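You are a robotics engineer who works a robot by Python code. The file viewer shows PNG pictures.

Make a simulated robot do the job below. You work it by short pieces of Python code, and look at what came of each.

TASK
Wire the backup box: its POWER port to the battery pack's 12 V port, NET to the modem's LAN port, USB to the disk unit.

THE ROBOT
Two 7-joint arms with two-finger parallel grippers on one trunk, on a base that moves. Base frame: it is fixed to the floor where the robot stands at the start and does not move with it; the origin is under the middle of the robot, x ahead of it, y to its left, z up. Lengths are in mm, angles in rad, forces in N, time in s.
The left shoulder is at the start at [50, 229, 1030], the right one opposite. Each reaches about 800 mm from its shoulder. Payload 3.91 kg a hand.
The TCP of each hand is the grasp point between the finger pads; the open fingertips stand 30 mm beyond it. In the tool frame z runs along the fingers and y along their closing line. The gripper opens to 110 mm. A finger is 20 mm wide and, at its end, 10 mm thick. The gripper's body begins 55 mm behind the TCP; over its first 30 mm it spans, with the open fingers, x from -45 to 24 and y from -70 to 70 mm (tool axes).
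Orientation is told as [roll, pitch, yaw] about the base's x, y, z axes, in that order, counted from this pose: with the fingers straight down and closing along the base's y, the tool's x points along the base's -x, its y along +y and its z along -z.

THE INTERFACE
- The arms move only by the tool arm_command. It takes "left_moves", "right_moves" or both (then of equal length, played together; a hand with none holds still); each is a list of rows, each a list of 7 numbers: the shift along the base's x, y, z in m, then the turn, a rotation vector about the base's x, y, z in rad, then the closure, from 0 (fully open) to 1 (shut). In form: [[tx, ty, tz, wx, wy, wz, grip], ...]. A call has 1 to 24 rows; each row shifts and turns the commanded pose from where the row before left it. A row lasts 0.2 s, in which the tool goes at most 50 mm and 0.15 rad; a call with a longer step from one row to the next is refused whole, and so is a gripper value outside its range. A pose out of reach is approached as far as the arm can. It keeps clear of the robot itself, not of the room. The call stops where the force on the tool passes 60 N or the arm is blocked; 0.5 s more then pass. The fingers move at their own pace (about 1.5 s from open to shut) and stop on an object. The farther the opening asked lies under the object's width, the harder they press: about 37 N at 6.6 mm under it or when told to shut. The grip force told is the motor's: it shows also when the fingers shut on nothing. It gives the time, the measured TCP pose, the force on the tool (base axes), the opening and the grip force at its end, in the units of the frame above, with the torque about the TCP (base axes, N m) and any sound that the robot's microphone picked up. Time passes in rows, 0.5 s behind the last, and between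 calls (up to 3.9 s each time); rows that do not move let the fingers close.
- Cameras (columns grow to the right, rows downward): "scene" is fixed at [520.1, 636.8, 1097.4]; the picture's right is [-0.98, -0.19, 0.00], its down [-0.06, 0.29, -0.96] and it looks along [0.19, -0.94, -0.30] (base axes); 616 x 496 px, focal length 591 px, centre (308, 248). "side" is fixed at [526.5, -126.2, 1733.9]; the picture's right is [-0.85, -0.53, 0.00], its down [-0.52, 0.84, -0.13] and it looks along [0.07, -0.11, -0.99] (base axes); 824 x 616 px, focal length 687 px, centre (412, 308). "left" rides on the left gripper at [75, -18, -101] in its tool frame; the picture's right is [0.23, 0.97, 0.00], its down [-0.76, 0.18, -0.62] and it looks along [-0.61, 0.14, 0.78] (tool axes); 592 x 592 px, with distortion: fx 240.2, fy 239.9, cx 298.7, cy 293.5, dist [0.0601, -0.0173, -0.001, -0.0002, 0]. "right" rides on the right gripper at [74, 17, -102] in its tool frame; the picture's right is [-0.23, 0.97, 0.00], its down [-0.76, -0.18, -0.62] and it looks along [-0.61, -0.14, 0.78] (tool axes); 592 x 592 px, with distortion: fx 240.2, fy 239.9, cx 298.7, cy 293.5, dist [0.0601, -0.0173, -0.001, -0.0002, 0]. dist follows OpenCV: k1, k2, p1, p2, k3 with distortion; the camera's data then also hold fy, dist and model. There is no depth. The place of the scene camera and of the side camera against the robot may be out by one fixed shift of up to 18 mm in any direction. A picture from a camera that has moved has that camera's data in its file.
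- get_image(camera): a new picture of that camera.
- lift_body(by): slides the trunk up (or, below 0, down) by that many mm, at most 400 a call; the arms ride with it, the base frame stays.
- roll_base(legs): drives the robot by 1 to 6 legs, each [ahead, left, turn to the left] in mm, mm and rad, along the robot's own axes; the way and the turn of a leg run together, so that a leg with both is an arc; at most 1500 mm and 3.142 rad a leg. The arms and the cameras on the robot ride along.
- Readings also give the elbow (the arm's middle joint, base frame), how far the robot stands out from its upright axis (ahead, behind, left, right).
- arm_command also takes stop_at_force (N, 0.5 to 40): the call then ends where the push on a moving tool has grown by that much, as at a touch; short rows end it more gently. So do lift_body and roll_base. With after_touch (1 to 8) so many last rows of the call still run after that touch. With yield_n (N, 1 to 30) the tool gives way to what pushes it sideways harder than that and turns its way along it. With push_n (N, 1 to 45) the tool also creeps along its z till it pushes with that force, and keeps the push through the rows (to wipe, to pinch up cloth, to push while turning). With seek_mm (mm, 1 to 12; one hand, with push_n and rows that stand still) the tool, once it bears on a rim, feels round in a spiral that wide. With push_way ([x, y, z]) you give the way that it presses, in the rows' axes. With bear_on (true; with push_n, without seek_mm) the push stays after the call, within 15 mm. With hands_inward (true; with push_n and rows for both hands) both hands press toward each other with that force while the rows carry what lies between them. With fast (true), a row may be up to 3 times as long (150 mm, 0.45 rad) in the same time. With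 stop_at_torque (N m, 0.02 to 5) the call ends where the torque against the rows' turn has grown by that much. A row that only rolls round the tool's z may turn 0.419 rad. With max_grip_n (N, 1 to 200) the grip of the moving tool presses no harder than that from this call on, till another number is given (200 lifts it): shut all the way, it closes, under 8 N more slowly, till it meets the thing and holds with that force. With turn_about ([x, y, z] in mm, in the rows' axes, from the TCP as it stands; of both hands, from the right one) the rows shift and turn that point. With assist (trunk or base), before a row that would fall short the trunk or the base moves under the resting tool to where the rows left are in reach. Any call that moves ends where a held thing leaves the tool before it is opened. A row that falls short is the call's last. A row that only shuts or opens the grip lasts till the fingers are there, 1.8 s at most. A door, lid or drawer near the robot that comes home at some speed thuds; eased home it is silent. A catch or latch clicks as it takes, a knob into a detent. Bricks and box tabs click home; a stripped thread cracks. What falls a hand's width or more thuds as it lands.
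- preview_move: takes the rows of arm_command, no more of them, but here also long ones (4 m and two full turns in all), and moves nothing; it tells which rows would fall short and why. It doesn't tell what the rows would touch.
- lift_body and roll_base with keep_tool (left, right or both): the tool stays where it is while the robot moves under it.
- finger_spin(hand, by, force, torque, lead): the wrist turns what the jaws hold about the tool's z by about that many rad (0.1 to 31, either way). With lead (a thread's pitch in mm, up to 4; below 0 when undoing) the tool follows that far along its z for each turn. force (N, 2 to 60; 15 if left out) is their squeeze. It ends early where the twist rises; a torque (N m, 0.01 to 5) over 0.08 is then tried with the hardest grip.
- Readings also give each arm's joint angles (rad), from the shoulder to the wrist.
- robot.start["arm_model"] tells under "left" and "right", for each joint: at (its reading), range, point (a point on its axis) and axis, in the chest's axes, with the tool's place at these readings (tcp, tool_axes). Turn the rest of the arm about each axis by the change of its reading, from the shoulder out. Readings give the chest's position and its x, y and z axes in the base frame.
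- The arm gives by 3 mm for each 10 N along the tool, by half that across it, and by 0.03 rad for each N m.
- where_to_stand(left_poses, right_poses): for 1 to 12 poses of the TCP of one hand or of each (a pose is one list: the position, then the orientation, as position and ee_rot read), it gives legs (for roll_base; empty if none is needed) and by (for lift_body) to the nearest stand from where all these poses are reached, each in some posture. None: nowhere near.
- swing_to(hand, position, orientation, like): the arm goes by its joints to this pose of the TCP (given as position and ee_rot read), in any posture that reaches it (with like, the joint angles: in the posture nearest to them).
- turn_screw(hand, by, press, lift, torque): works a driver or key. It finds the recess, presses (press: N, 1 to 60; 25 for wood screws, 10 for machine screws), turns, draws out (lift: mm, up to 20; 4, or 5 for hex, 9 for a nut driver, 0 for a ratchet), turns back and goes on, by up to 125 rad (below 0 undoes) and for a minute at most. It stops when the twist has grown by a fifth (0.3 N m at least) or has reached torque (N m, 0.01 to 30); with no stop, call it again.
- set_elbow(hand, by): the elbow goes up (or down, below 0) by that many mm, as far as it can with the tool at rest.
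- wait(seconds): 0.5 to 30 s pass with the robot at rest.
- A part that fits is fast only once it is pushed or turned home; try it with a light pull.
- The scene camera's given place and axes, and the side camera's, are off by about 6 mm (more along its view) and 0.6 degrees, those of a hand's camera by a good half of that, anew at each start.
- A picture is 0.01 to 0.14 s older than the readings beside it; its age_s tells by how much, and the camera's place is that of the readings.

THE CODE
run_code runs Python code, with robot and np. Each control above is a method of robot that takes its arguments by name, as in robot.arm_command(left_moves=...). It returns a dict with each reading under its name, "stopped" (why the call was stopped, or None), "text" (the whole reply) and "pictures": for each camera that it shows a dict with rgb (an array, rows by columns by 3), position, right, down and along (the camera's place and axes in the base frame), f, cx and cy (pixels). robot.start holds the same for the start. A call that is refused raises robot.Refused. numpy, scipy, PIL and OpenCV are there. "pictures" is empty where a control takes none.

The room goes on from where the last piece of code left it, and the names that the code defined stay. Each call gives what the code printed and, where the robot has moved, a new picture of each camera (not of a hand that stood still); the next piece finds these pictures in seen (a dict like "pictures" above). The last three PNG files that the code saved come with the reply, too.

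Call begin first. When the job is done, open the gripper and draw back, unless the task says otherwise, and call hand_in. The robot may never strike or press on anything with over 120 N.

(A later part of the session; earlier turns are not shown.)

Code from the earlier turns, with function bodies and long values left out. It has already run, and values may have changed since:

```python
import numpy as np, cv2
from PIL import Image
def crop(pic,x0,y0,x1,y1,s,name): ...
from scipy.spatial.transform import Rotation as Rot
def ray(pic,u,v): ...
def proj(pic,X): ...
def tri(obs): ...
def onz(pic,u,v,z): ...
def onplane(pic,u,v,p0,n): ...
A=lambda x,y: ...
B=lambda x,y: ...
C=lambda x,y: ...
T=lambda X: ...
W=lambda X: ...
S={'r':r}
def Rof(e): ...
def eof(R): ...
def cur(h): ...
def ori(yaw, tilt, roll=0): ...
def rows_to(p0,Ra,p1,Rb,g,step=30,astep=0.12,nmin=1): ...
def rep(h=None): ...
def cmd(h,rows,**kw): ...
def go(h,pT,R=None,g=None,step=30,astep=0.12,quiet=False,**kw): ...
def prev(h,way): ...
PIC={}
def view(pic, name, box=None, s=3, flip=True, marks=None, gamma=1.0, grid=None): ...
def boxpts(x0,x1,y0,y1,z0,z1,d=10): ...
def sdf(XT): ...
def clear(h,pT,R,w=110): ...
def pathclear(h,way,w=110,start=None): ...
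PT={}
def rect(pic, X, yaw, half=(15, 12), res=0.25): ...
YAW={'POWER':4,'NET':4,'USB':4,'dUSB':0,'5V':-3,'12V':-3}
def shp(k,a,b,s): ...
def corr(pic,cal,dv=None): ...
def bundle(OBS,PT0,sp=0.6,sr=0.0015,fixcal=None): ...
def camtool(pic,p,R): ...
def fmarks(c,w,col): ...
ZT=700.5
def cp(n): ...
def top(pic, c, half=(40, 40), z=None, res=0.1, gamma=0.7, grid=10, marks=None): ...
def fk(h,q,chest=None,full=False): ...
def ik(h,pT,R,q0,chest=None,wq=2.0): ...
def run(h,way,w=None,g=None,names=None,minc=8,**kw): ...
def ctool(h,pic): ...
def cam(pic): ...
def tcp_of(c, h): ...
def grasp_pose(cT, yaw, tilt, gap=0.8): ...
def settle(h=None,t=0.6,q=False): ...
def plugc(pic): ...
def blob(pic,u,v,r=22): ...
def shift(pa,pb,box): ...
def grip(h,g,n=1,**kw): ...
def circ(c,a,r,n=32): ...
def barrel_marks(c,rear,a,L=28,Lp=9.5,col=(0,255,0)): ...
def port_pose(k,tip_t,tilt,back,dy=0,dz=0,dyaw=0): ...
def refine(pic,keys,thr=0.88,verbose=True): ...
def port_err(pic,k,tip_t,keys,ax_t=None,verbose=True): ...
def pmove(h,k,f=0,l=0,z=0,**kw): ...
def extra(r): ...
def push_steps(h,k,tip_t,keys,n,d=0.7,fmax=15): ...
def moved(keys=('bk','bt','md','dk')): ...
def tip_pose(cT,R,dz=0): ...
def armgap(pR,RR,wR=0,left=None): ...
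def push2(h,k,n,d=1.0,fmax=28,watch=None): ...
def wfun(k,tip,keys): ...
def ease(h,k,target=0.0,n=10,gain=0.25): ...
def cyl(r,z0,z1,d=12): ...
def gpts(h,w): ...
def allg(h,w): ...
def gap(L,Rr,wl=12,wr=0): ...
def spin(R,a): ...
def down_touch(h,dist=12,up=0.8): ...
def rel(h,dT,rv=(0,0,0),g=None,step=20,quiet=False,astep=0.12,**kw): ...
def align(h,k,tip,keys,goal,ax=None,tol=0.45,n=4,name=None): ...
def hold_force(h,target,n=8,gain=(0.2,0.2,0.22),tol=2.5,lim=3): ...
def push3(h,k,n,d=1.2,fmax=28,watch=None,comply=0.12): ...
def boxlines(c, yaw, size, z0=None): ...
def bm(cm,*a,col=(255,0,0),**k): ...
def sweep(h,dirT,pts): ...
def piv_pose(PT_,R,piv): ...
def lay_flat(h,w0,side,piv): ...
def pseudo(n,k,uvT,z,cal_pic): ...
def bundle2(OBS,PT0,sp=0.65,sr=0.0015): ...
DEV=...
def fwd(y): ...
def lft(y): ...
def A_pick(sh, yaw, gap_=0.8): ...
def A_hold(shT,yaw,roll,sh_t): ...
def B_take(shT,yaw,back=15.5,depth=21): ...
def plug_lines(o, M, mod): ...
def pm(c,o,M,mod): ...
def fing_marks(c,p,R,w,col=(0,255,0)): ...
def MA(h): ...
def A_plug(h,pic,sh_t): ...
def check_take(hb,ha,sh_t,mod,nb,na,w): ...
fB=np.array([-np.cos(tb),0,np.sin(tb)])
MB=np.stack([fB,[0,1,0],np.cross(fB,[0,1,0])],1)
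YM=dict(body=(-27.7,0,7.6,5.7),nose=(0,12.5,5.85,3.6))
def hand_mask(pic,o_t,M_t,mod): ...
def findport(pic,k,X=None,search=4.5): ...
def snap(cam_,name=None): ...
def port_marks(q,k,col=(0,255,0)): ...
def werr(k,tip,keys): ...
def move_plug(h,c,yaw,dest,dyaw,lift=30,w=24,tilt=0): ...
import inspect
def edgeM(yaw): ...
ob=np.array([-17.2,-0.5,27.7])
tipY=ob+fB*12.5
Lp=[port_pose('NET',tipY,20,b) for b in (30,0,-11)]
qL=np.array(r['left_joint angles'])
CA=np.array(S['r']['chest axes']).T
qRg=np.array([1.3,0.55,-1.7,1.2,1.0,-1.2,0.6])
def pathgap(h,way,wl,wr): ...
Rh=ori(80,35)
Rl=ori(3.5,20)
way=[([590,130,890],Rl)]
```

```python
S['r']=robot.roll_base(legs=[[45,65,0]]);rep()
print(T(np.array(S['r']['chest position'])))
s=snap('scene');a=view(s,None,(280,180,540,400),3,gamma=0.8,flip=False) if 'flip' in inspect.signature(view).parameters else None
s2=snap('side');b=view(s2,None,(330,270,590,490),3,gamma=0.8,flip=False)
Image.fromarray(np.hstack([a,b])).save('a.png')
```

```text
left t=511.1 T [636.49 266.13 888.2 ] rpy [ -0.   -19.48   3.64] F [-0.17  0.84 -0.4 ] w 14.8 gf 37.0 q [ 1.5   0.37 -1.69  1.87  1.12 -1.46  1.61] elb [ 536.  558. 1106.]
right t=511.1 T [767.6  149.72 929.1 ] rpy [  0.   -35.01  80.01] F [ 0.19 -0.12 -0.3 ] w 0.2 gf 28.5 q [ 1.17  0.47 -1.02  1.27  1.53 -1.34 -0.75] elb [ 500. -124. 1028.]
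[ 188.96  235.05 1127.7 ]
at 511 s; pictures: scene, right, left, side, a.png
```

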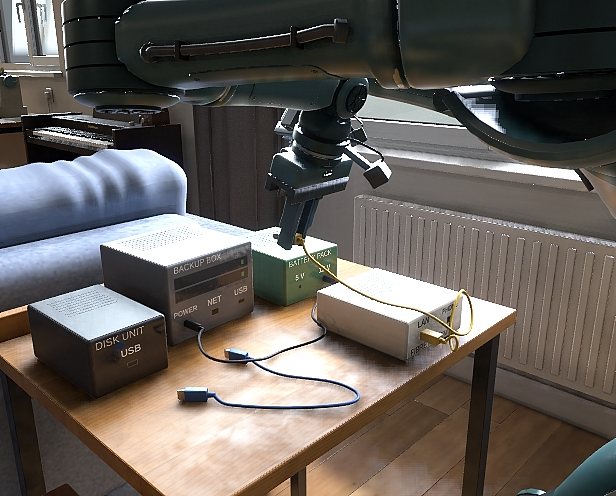

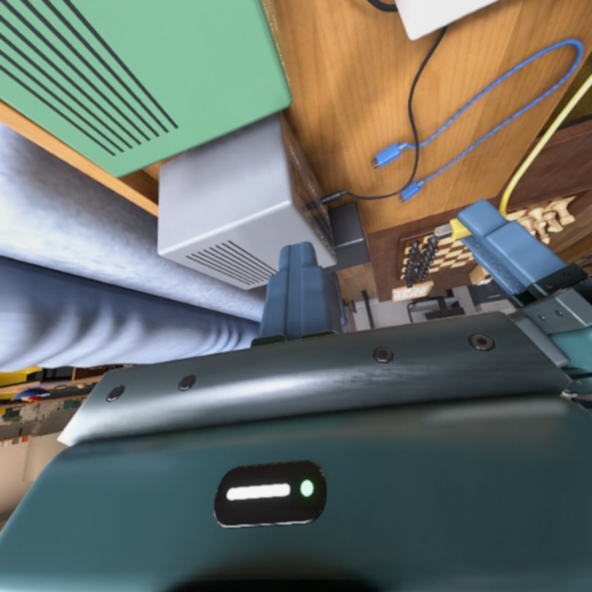

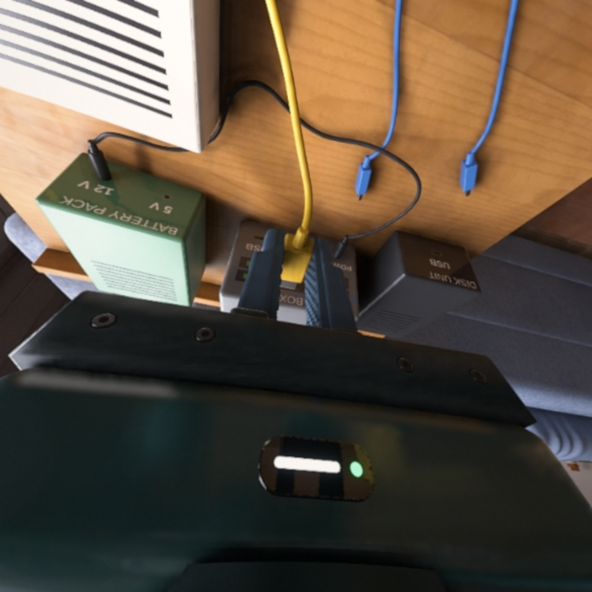

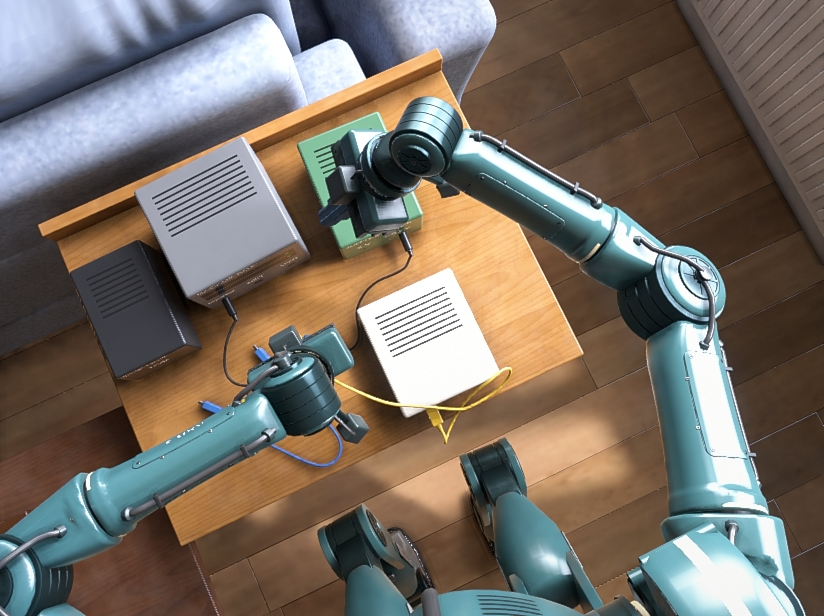

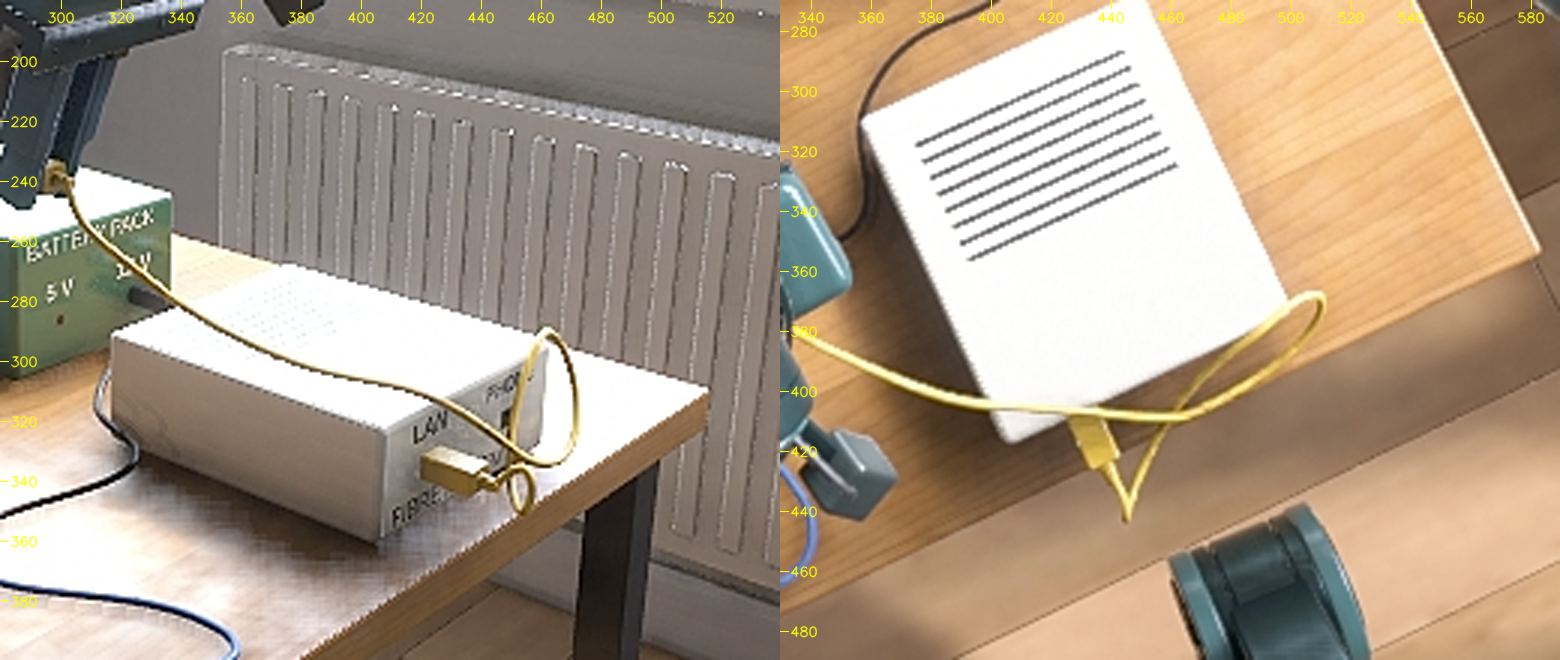

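```python
pH=tip_pose([840,262,827],Rh,6)
run('right',[(pH+[-10,-40,55],Rh),(pH+[0,0,25],Rh)])
p55,Rn=port_pose('NET',tipY,20,55)
way=[(p55+[-10,0,60],Rn),(p55,Rn)]
if pathgap('left',way,15,0)>25: run('left',way,step=20)
settle(q=True);p=snap('left','ly40');e,q=port_err(p,'NET',tipY,['NET','USB','5V','dUSB'],fB)
view(p,'a.png',(170,170,430,350),5,gamma=0.6,marks=sum([port_marks(q,k) for k in ('NET','USB','POWER')],[]));
```

```text
[827.01 205.05 912.57] (55.3, 'fing', 'bk') end [(55.3, 'fing', 'bk'), (105.3, 'fing', 'bt')]
[837.01 245.05 882.57] (25.3, 'fing', 'bk') end [(25.3, 'fing', 'bk'), (87.2, 'body', 'bk')]
every row is in reach
right t=513.0 T [837.6  244.52 884.9 ] rpy [  0.11 -35.01  80.01] F [0.31 1.02 0.1 ] w 0.2 gf 29.0 q [ 1.3  -0.03 -1.03  0.48  1.49 -1.24 -1.07] elb [ 540.   31. 1056.]
  > right joints allow a turn about the tool's z of: [4.014, -1.92]
hand gap [82.0, 82.0]
[676.38 287.26 811.77] (79.7, 'fing', 'table') end [(79.7, 'fing', 'table'), (83.2, 'fing', 'bk')]
[686.38 287.26 751.77] (19.7, 'fing', 'table') end [(19.7, 'fing', 'table'), (43.8, 'body', 'md')]
every row is in reach
left t=516.3 T [683.99 288.62 753.4 ] rpy [ -0.23 -19.65   4.21] F [-0.43 -0.63  0.2 ] w 14.8 gf 37.7 q [ 1.27  0.35 -1.8   1.55  0.91 -1.19  1.49] elb [ 524.  550. 1036.]
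  > left joints allow a turn about the tool's z of: [4.712, -2.443]
   NET ncc 0.16 off [-3.2 -4. ]
   USB ncc 0.60 off [-3.1 -0.1]
   5V ncc 0.96 off [-0.4 -0.2]
   dUSB ncc 0.78 off [ 0.1 -0.5]
   pose shift [-0.18 -0.19 -0.06] [ 0.    0.   -0.02] res [-0.01 -0.02]
tip rel port (fwd,left,up): [-58.24   1.39   1.42] axis yaw 0.18 pitch -0.27
at 517 s; pictures: scene, right, left, side, a.png
```

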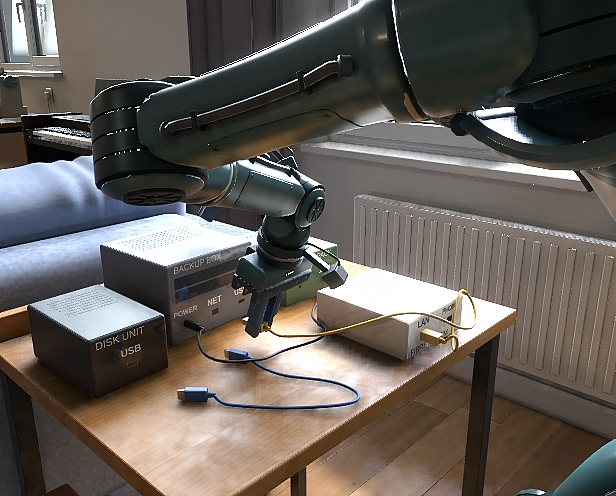

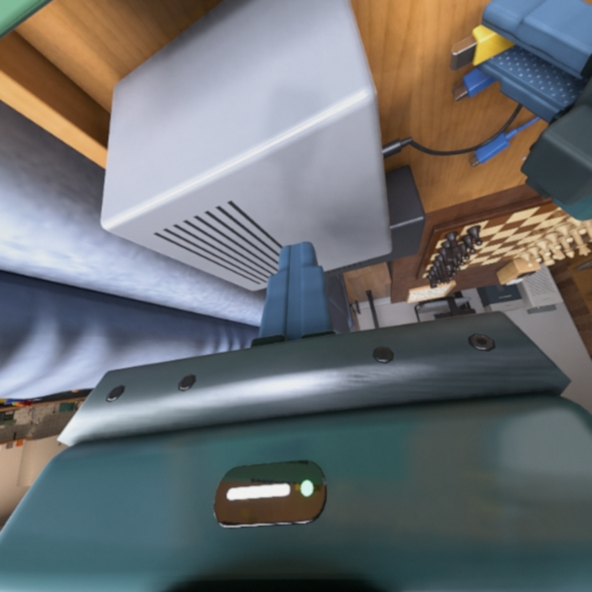

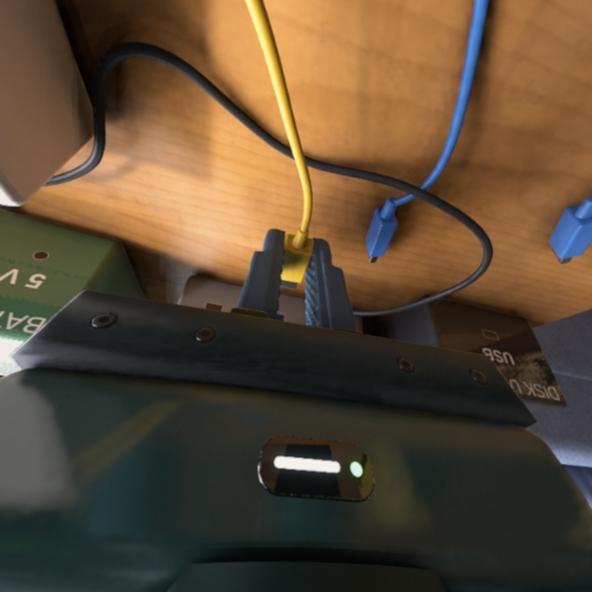

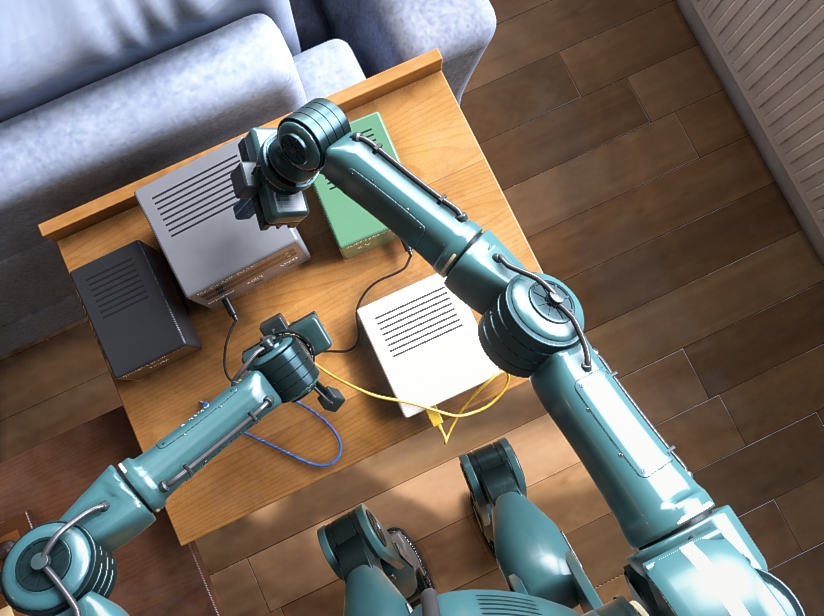

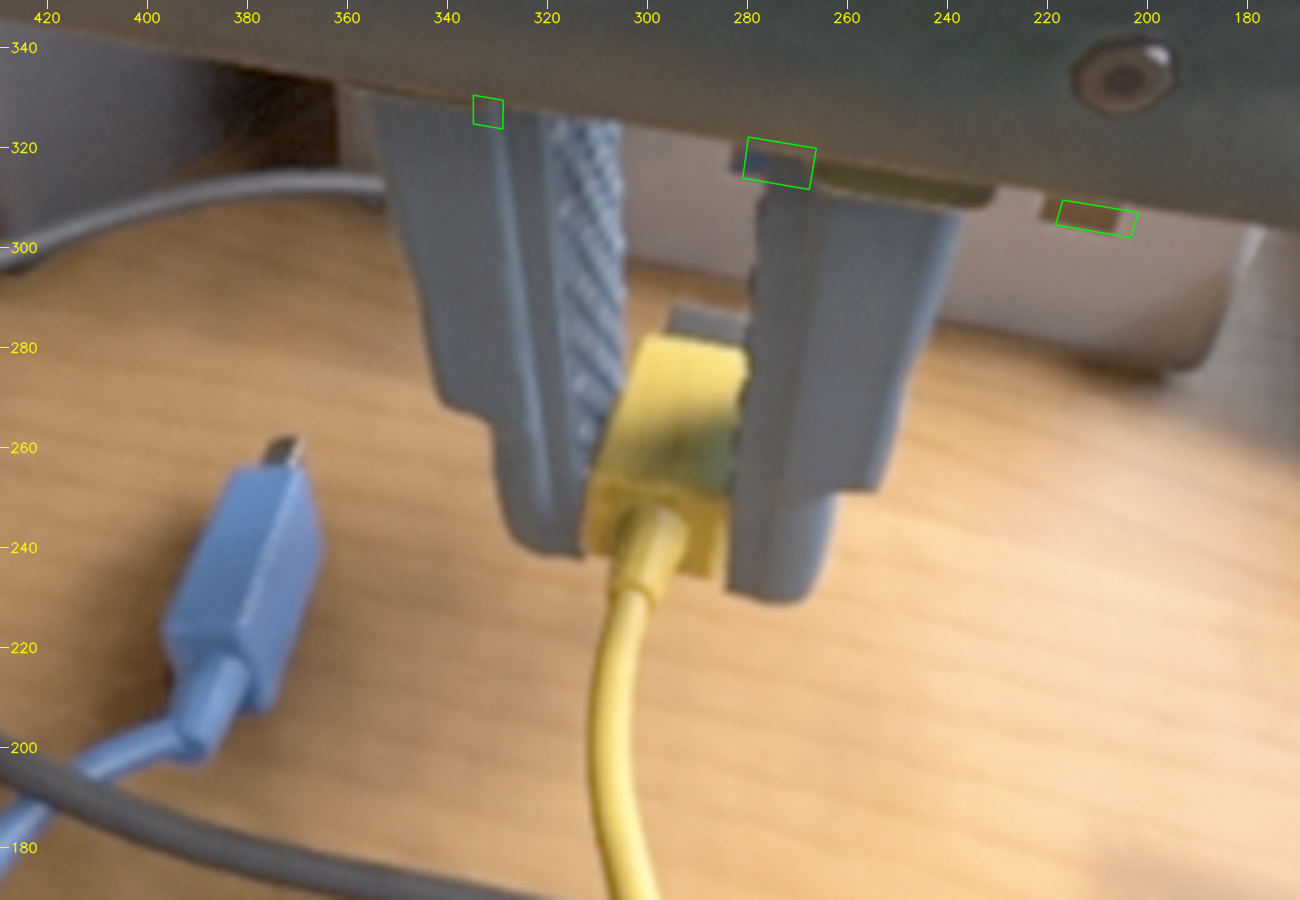

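```python
names=[]
for i,(b,dy,dz) in enumerate([(40,0,35),(25,0,18),(25,-25,25),(20,22,30),(18,2.5,0)]):
    pp,Rn=port_pose('NET',tipY,20,b,dy,dz)
    assert clear('left',pp,Rn,15)[0][0]>12
    if pathgap('left',[(pp,Rn)],15,0)<25: break
    go('left',pp,Rn,step=15,quiet=True);settle(q=True);p=snap('left','ln%d'%i);names.append('ln%d'%i);c=cam(p)
    for k in ('NET','USB','5V','dUSB'):
        uv0=proj(c,PT[k])
        if 10<uv0[0]<582 and 10<uv0[1]<400:
            uv,cc,ab=findport(c,k,search=5);print(i,k,uv.round(1),'%.2f'%cc,np.round(ab,1))
ims=[view(PIC[n],None,(160,200,400,340),3,gamma=0.6,marks=sum([port_marks(cam(PIC[n]),k) for k in ('NET','USB','POWER')],[])) for n in names]
ims+= [ims[0]*0]*(6-len(ims))
Image.fromarray(np.vstack([np.hstack(ims[i:i+2]) for i in (0,2,4)])).save('a.png')
```

```text
hand gap [68.2]
0 NET [289.5 283. ] -1.00 [-5.5 -5.5]
0 USB [224.3 264.3] 0.98 [-2.1  0.5]
0 5V [ 55.4 201.1] 0.98 [0.8 0.6]
0 dUSB [498.7 290. ] 0.85 [0.2 0.3]
hand gap [61.4]
1 NET [286.7 287.4] 0.17 [-4.9 -4.2]
1 USB [213.9 268.5] 0.98 [-2.4  0.1]
1 5V [ 16.  196.7] 0.73 [-1.1  0.4]
1 dUSB [522.5 297.5] 0.63 [ 1.9 -0.3]
hand gap [48.5]
2 NET [320.5 287.5] -1.00 [-5.5 -5.5]
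2 USB [248.8 266.1] 0.18 [1.2 2.1]
2 5V [ 81.6 204.2] 0.97 [ 0.4 -0. ]
2 dUSB [548.8 294.8] 0.83 [ 0.4 -0.4]
hand gap [48.4]
3 NET [252.2 256.2] 0.34 [5.5 5.5]
3 USB [189.3 247.5] 0.99 [-2.   0.6]
3 dUSB [494.7 277.1] 0.87 [0.3 0.7]
hand gap [63.0]
4 NET [281.9 294.3] 0.98 [-2.4 -0.7]
4 USB [206.9 279.8] 0.97 [-2.6 -0.4]
4 dUSB [538.2 311.1] 0.78 [ 0.9 -0.5]
at 525 s; pictures: scene, left, side, a.png
```

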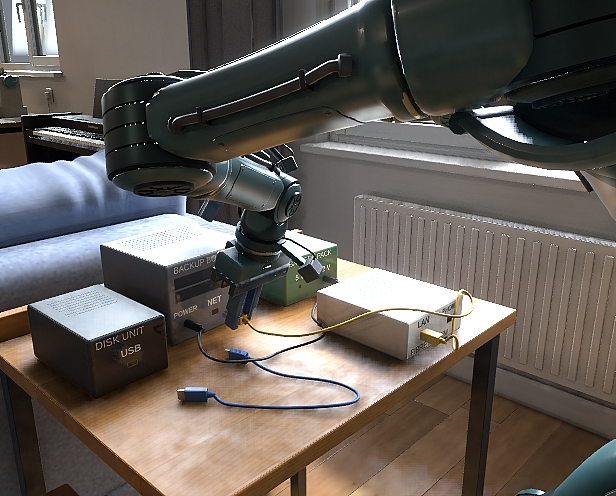

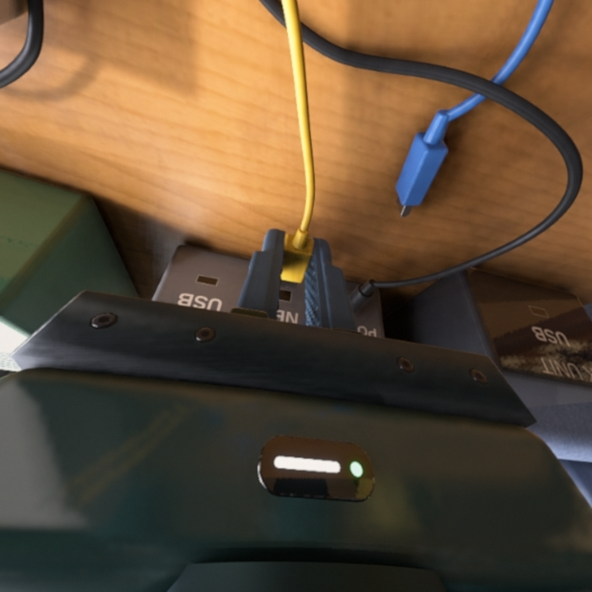

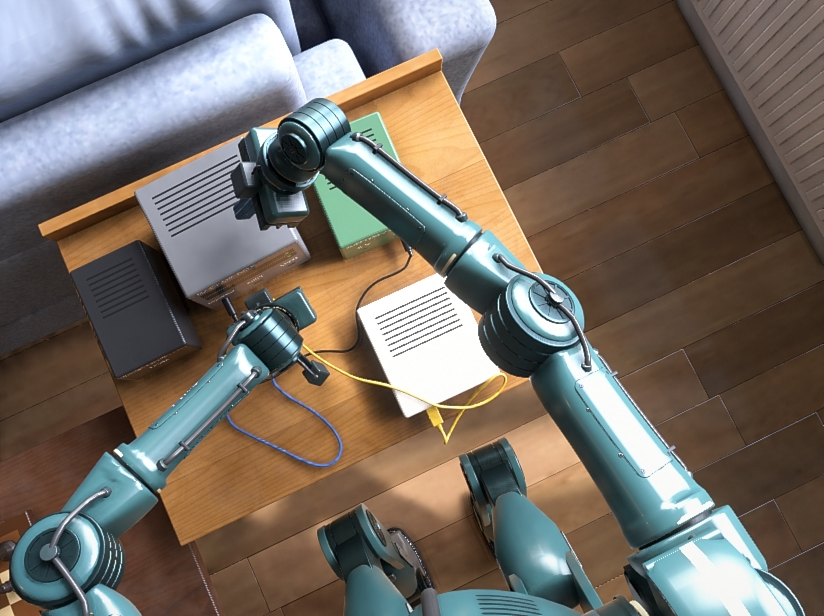

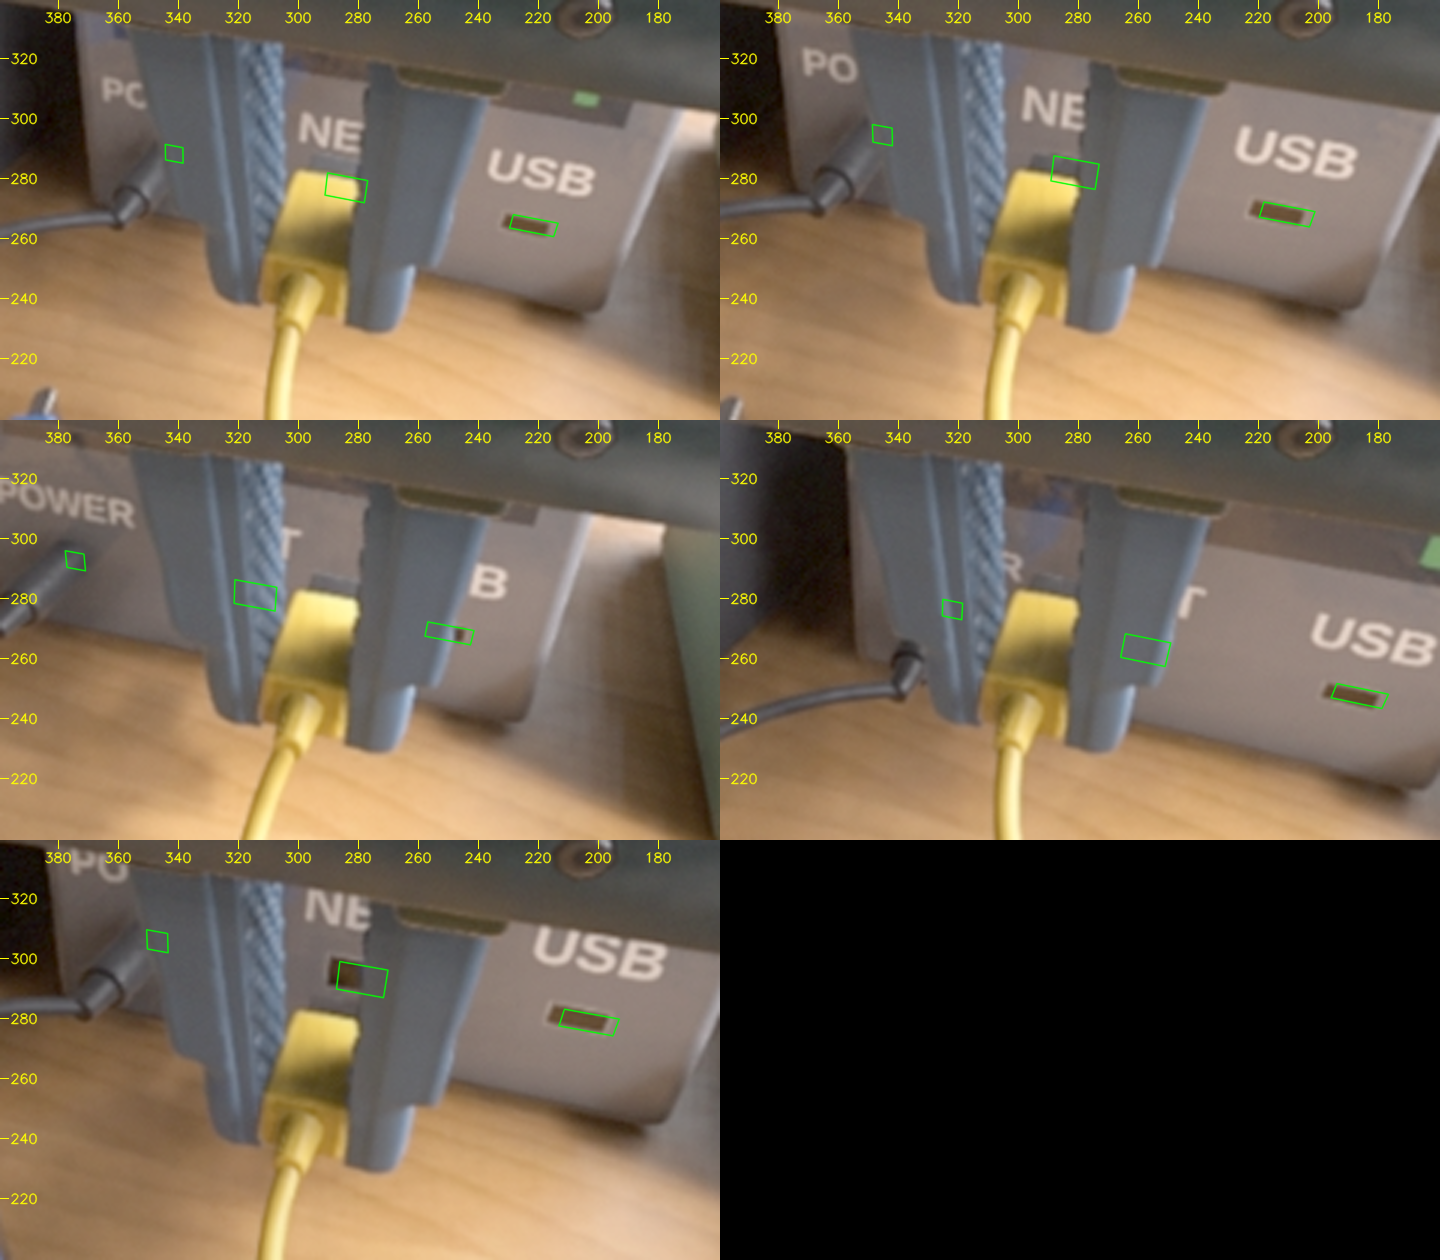

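```python
for k in ('POWER','NET','USB'): PT[k]=PT[k]+W(lft(3.5))*2.5
p=snap('right','rbk');c=cam(p)
a=top(c,(860,293),(100,105),z=827,res=0.25,grid=20)
b=top(cam(PIC['ln4']),(770,293),(100,105),z=ZT+2,res=0.25,grid=20)
Image.fromarray(np.hstack([a,b])).save('a.png')
```

```text
at 525 s; pictures: a.png
```

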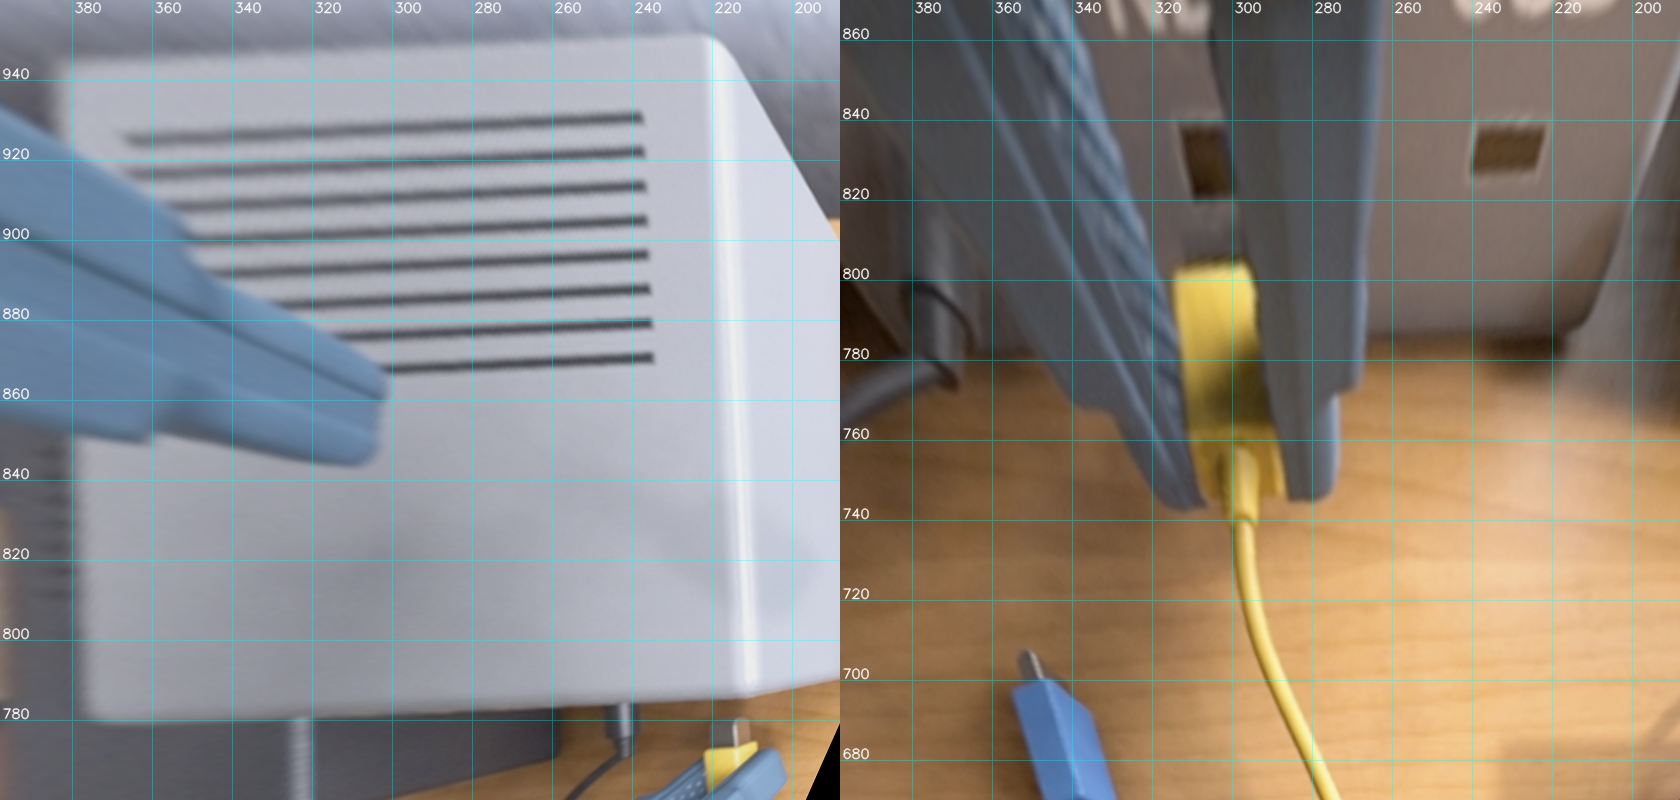

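```python
for k in ('POWER','NET','USB'): YAW[k]=2.6
N0=T(PT['NET'])+[0.7,0,0]
PT['NET']=W(N0);PT['USB']=W(N0-lft(2.6)*55);PT['POWER']=W(N0+lft(2.6)*55)
DEV['bk']=[780,295.5,2.6,168,168,827]
pp,Rn=port_pose('NET',tipY,20,14,0,0.5)
go('left',pp,Rn,step=5,quiet=True)
p,e,q=align('left','NET',tipY,['NET','USB'],[-7,0,0.8],fB,name='ln5')
pB,RB=tcp_of(q,'left')
view(p,'a.png',(190,220,350,320),9,gamma=0.6,marks=sum([port_marks(q,k) for k in ('NET','USB')],[])+pm(q,pB+RB@ob,RB@MB,YM));
```

```text
NET ncc 0.97 off [0.2 0.7]
   USB ncc 0.97 off [0.5 0.5]
   pose shift [0.5  0.32 0.27] [ 0.02 -0.02  0.  ] res [-0.09  0.11  0.1  -0.06]
tip rel port (fwd,left,up): [-13.81   0.01   0.52] axis yaw -0.04 pitch 0.10
tip rel port (fwd,left,up): [-8.3   1.72  2.48] axis yaw -0.07 pitch 0.15
tip rel port (fwd,left,up): [-4.61 -0.49  0.04] axis yaw -0.11 pitch 0.14
tip rel port (fwd,left,up): [-7.39 -1.24  0.1 ] axis yaw -0.11 pitch 0.14
at 530 s; pictures: scene, left, side, a.png
```

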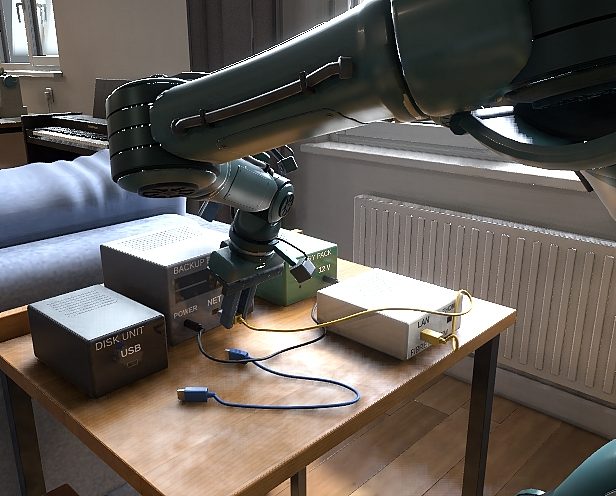

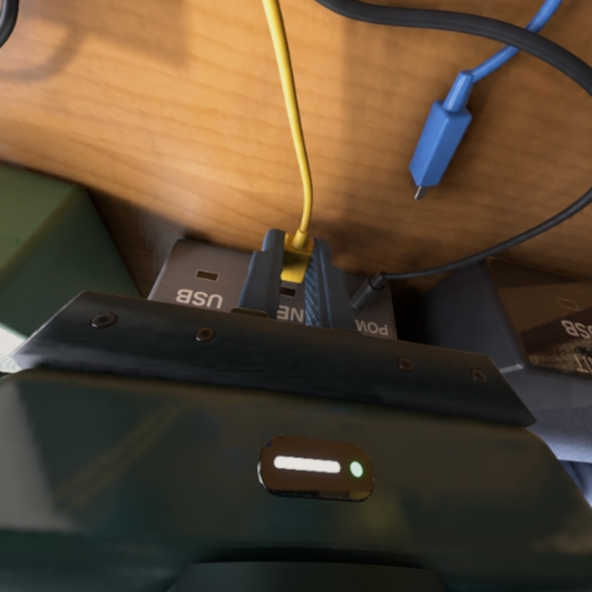

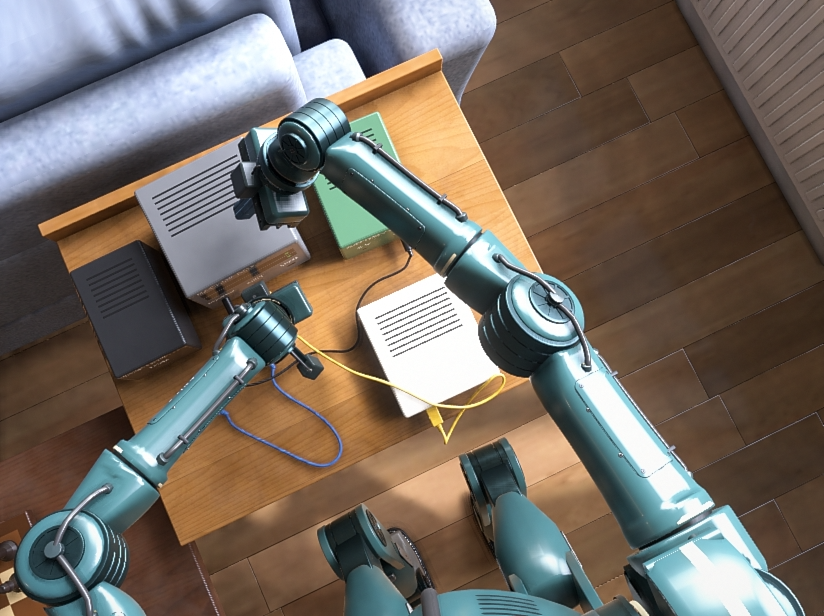

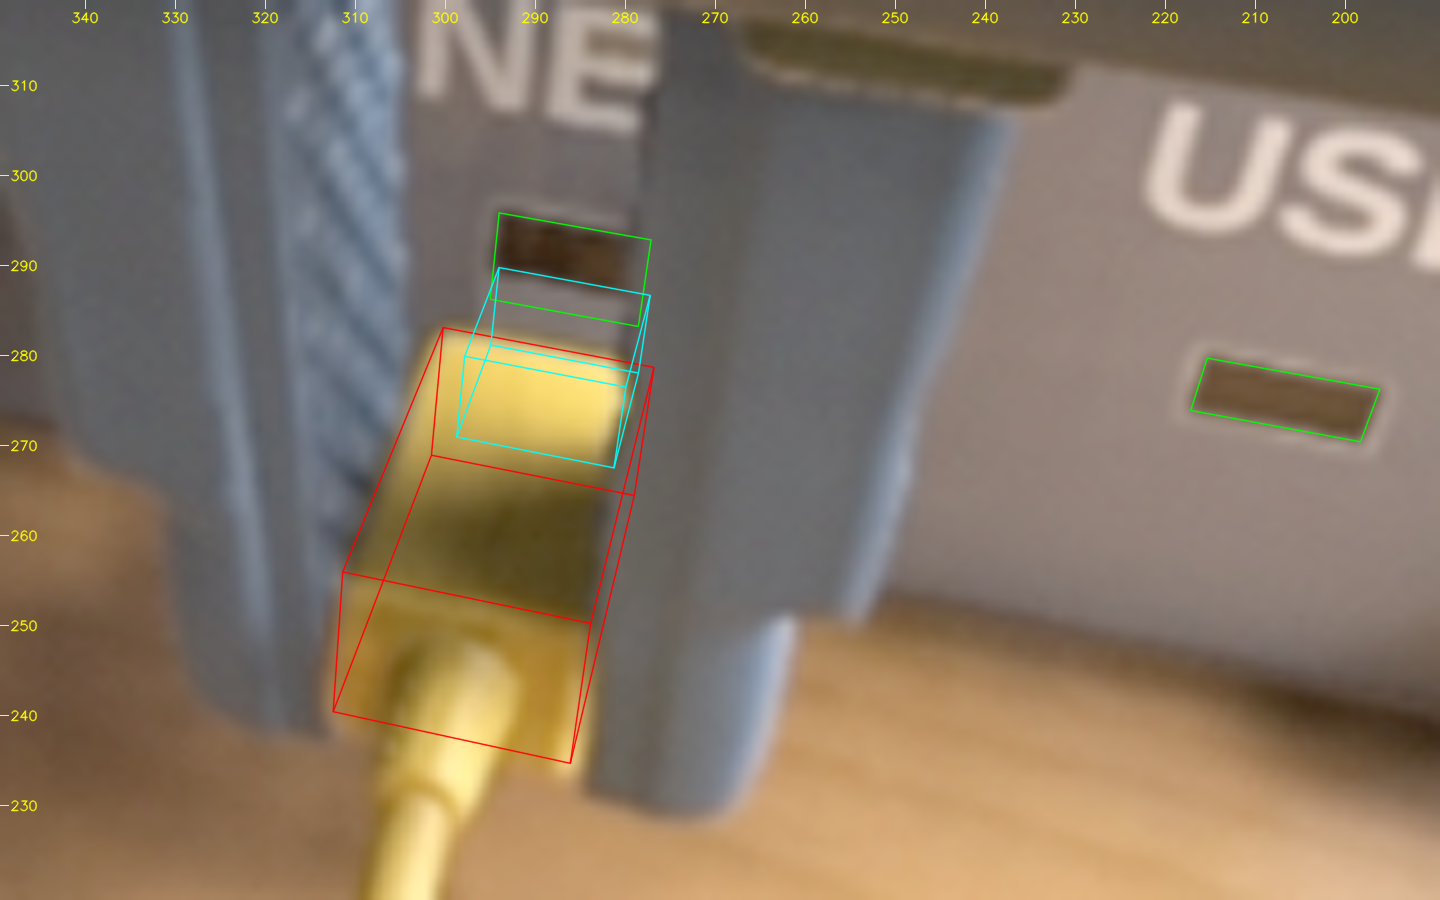

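```python
if pathgap('right',[(pH,Rh)],15,0)>25:
    go('right',pH+[0,0,8],Rh,quiet=True)
    rel('right',[0,0,-25],step=2,stop_at_force=3)
    r=cmd('right',[[0,0,0,0,0,0,1.0]]*10,push_n=28,push_way=[0,0,-1],bear_on=True);rep()
    p,e,q=align('left','NET',tipY,['NET','USB'],[-4.5,0,0.8],fB,name='ln6',tol=0.6,n=5)
    pB,RB=tcp_of(q,'left')
    view(p,'a.png',(190,220,350,320),9,gamma=0.6,marks=sum([port_marks(q,k) for k in ('NET','USB')],[])+pm(q,pB+RB@ob,RB@MB,YM));rep()
```

```text
hand gap [43.5]
right t=532.5 T [838.23 247.85 856.6 ] rpy [  0.   -35.01  80.01] F [ 0.4   0.49 -0.1 ] w 0.2 gf 28.6 q [ 1.28 -0.08 -1.01  0.35  1.49 -1.2  -1.16] elb [ 535.   50. 1052.]
STOPPED: stopped in row 7 (right hand): the force on the tool changed by as much as was asked; the commanded pose now lies on the row's line, as far along as the tool got
  > right joints allow a turn about the tool's z of: [4.014, -1.745]
  > stopped in row 7 (right hand): the force on the tool changed by as much as was asked; the commanded pose now lies on the row's line, as far along as the tool got
left t=534.6 T [732.77 292.45 754.6 ] rpy [  0.11 -20.23   2.49] F [ 0.11 -0.17  0.4 ] w 14.8 gf 36.5 q [ 1.28  0.29 -1.79  1.33  1.   -1.1   1.3 ] elb [ 526.  531. 1037.]
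right t=534.6 T [838.1 247.3 856.4] rpy [ -0.23 -35.81  80.41] F [-9.03 -4.23 27.2 ] w 0.2 gf 28.9 q [ 1.31 -0.13 -0.98  0.23  1.5  -1.19 -1.24] elb [ 535.   62. 1060.]
  > right joints allow a turn about the tool's z of: [4.189, -1.745]
   NET ncc 0.95 off [ 0.8 -1. ]
   USB ncc 0.97 off [ 0.4 -1.1]
   pose shift [-0.71  0.6  -0.55] [ 0.03  0.   -0.01] res [ 0.12  0.03 -0.05 -0.09]
tip rel port (fwd,left,up): [-9.38 -1.16  2.62] axis yaw -0.12 pitch 0.29
tip rel port (fwd,left,up): [-2.25  0.4  -0.28] axis yaw -0.12 pitch 0.26
tip rel port (fwd,left,up): [-4.92  0.42  0.47] axis yaw -0.09 pitch 0.27
left t=538.6 T [736.42 294.73 752.3 ] rpy [  0.11 -20.23   2.49] F [-0.4  -0.49 -0.2 ] w 14.8 gf 37.6 q [ 1.28  0.28 -1.78  1.31  1.   -1.09  1.28] elb [ 528.  533. 1037.]
right t=538.6 T [838.15 247.22 856.4 ] rpy [ -0.11 -35.81  80.41] F [-9.16 -2.89 26.9 ] w 0.2 gf 28.9 q [ 1.31 -0.13 -0.98  0.23  1.51 -1.19 -1.24] elb [ 535.   61. 1061.]
at 539 s; pictures: scene, right, left, side, a.png
```

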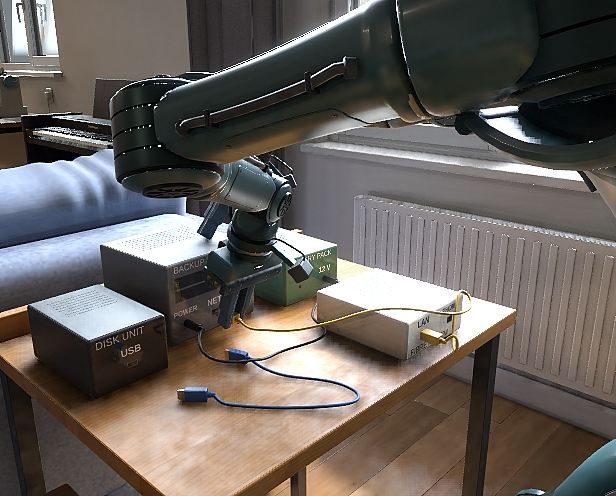

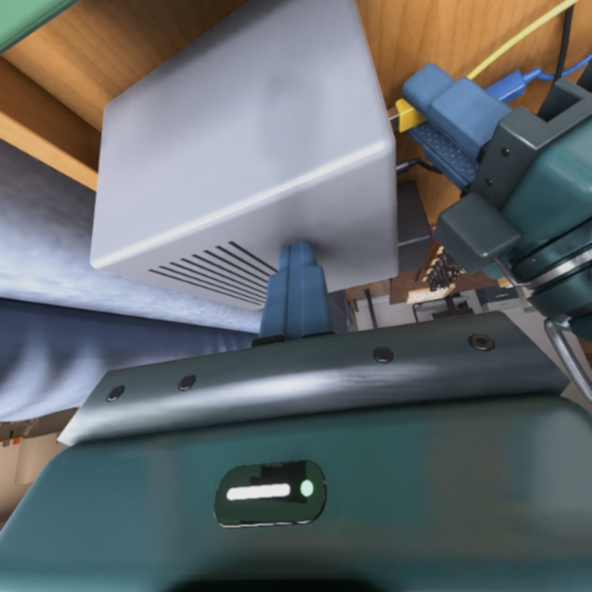

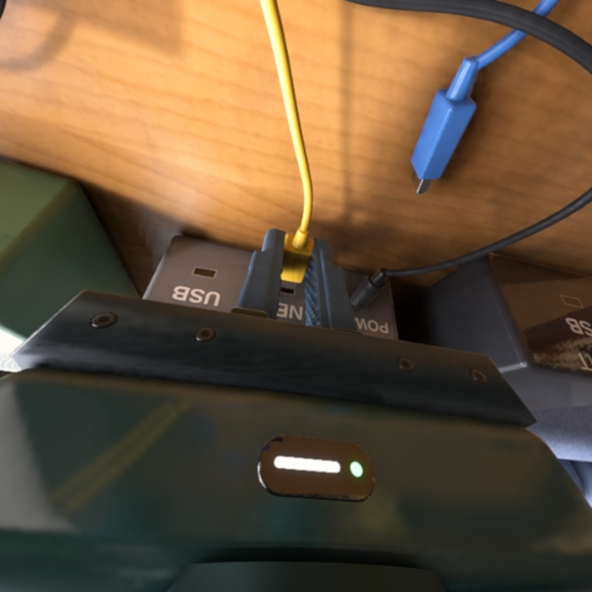

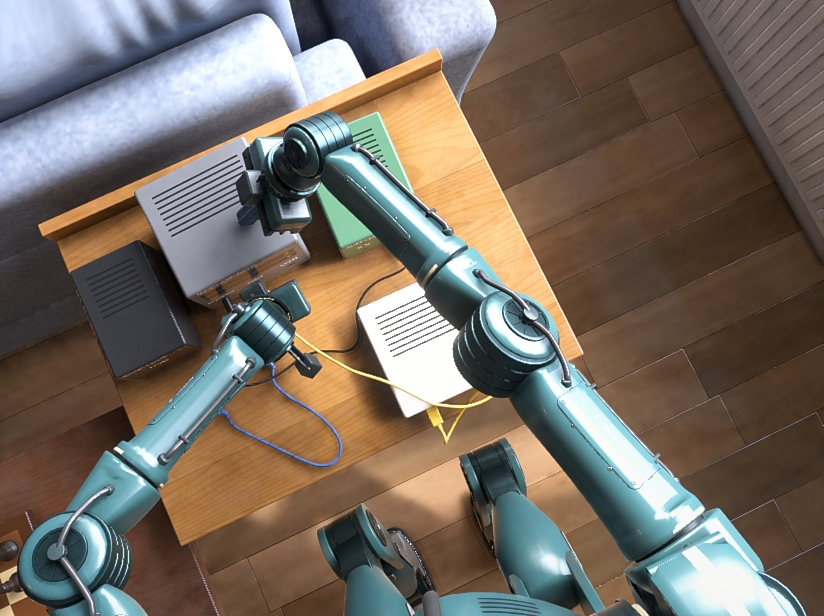

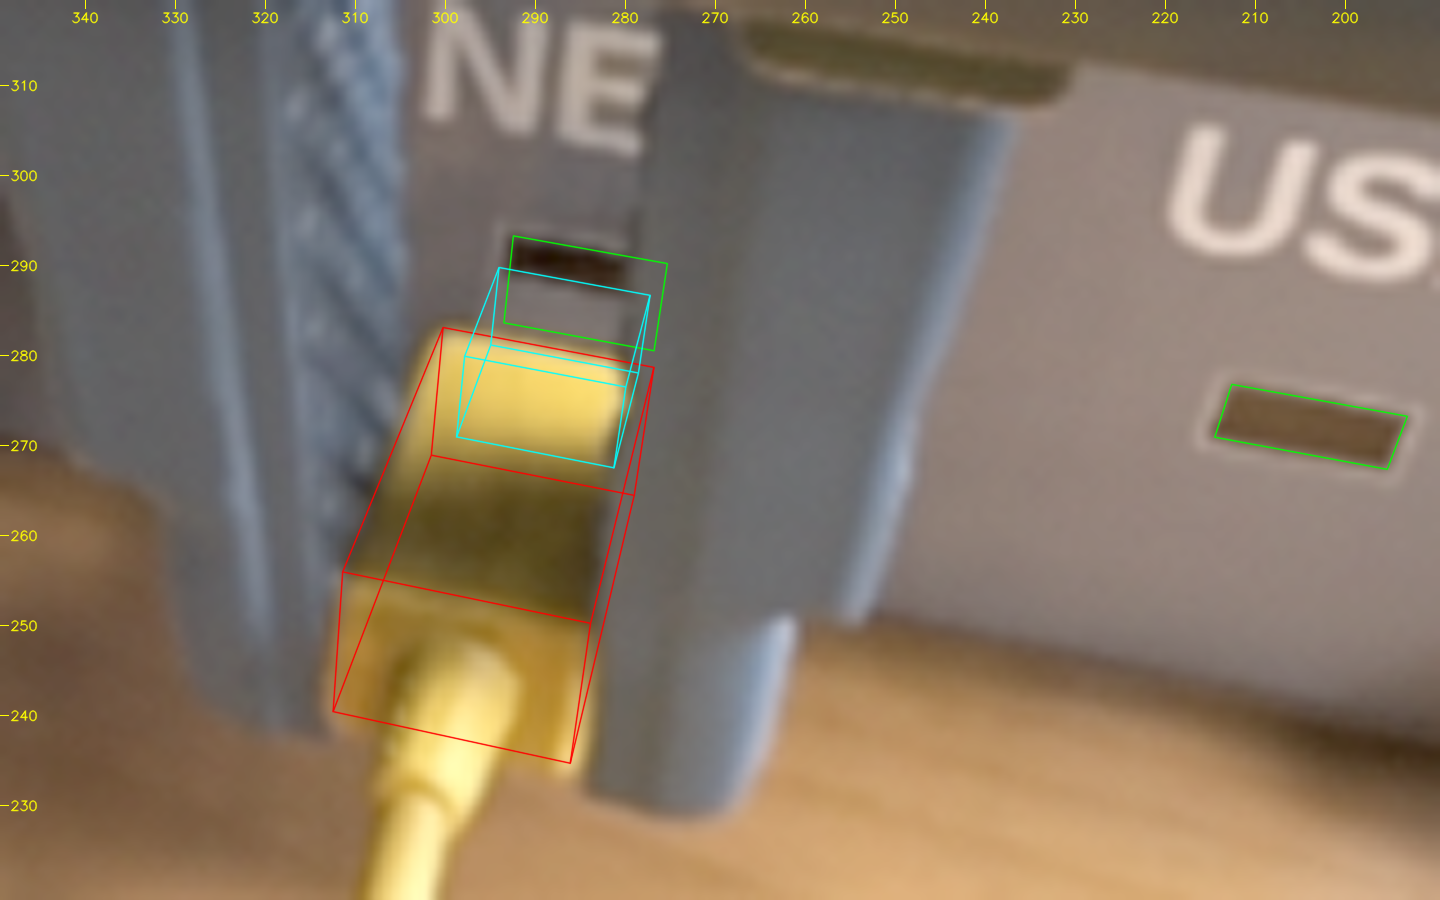

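```python
p=push3('left','NET',9,1.2,12,werr('NET',tipY,['USB']))
q=refine(p,['USB'],verbose=False);pB,RB=tcp_of(q,'left')
view(p,'a.png',(190,220,350,320),9,gamma=0.6,marks=sum([port_marks(q,k) for k in ('NET','USB')],[]));
```

```text
0 F [ 0.2 -0.5  0.2] Fo [-9.2 -2.9 27.4] along -41.1 [] [-3.1 -0.2  0.4]
1 F [ 0.4 -0.  -0.3] Fo [-8.1 -3.5 27.4] along -41.0 [] [-2.4 -0.6 -0.2]
2 F [-0.5 -0.5 -0.7] Fo [-10.2  -2.8  28.3] along -39.2 [] [-0.7 -1.2 -1.4]
3 F [0.3 0.3 0.1] Fo [-9.  -3.6 28.6] along -38.7 [] [-0.1 -0.5 -1.2]
4 F [-0.2  0.5 -0.2] Fo [-9.  -3.4 28.2] along -37.2 [] [ 1.   0.5 -0.8]
5 F [ 0.  -0.4 -1.2] Fo [-8.8 -2.2 27.3] along -35.3 [] [ 2.8 -0.7 -0.4]
6 F [-1.1  0.8  0.4] Fo [-9.  -2.6 27.9] along -34.1 [] [ 3.8 -0.4 -1. ]
7 F [-2.4  1.  -0.4] Fo [-8.6 -2.8 27.6] along -32.8 [] [ 5.2 -0.2 -1.2]
8 F [-3.4  1.2  0.1] Fo [-9.4 -3.4 28. ] along -32.4 [] [ 5.8 -0.3 -1.5]
at 547 s; pictures: scene, left, side, a.png
```

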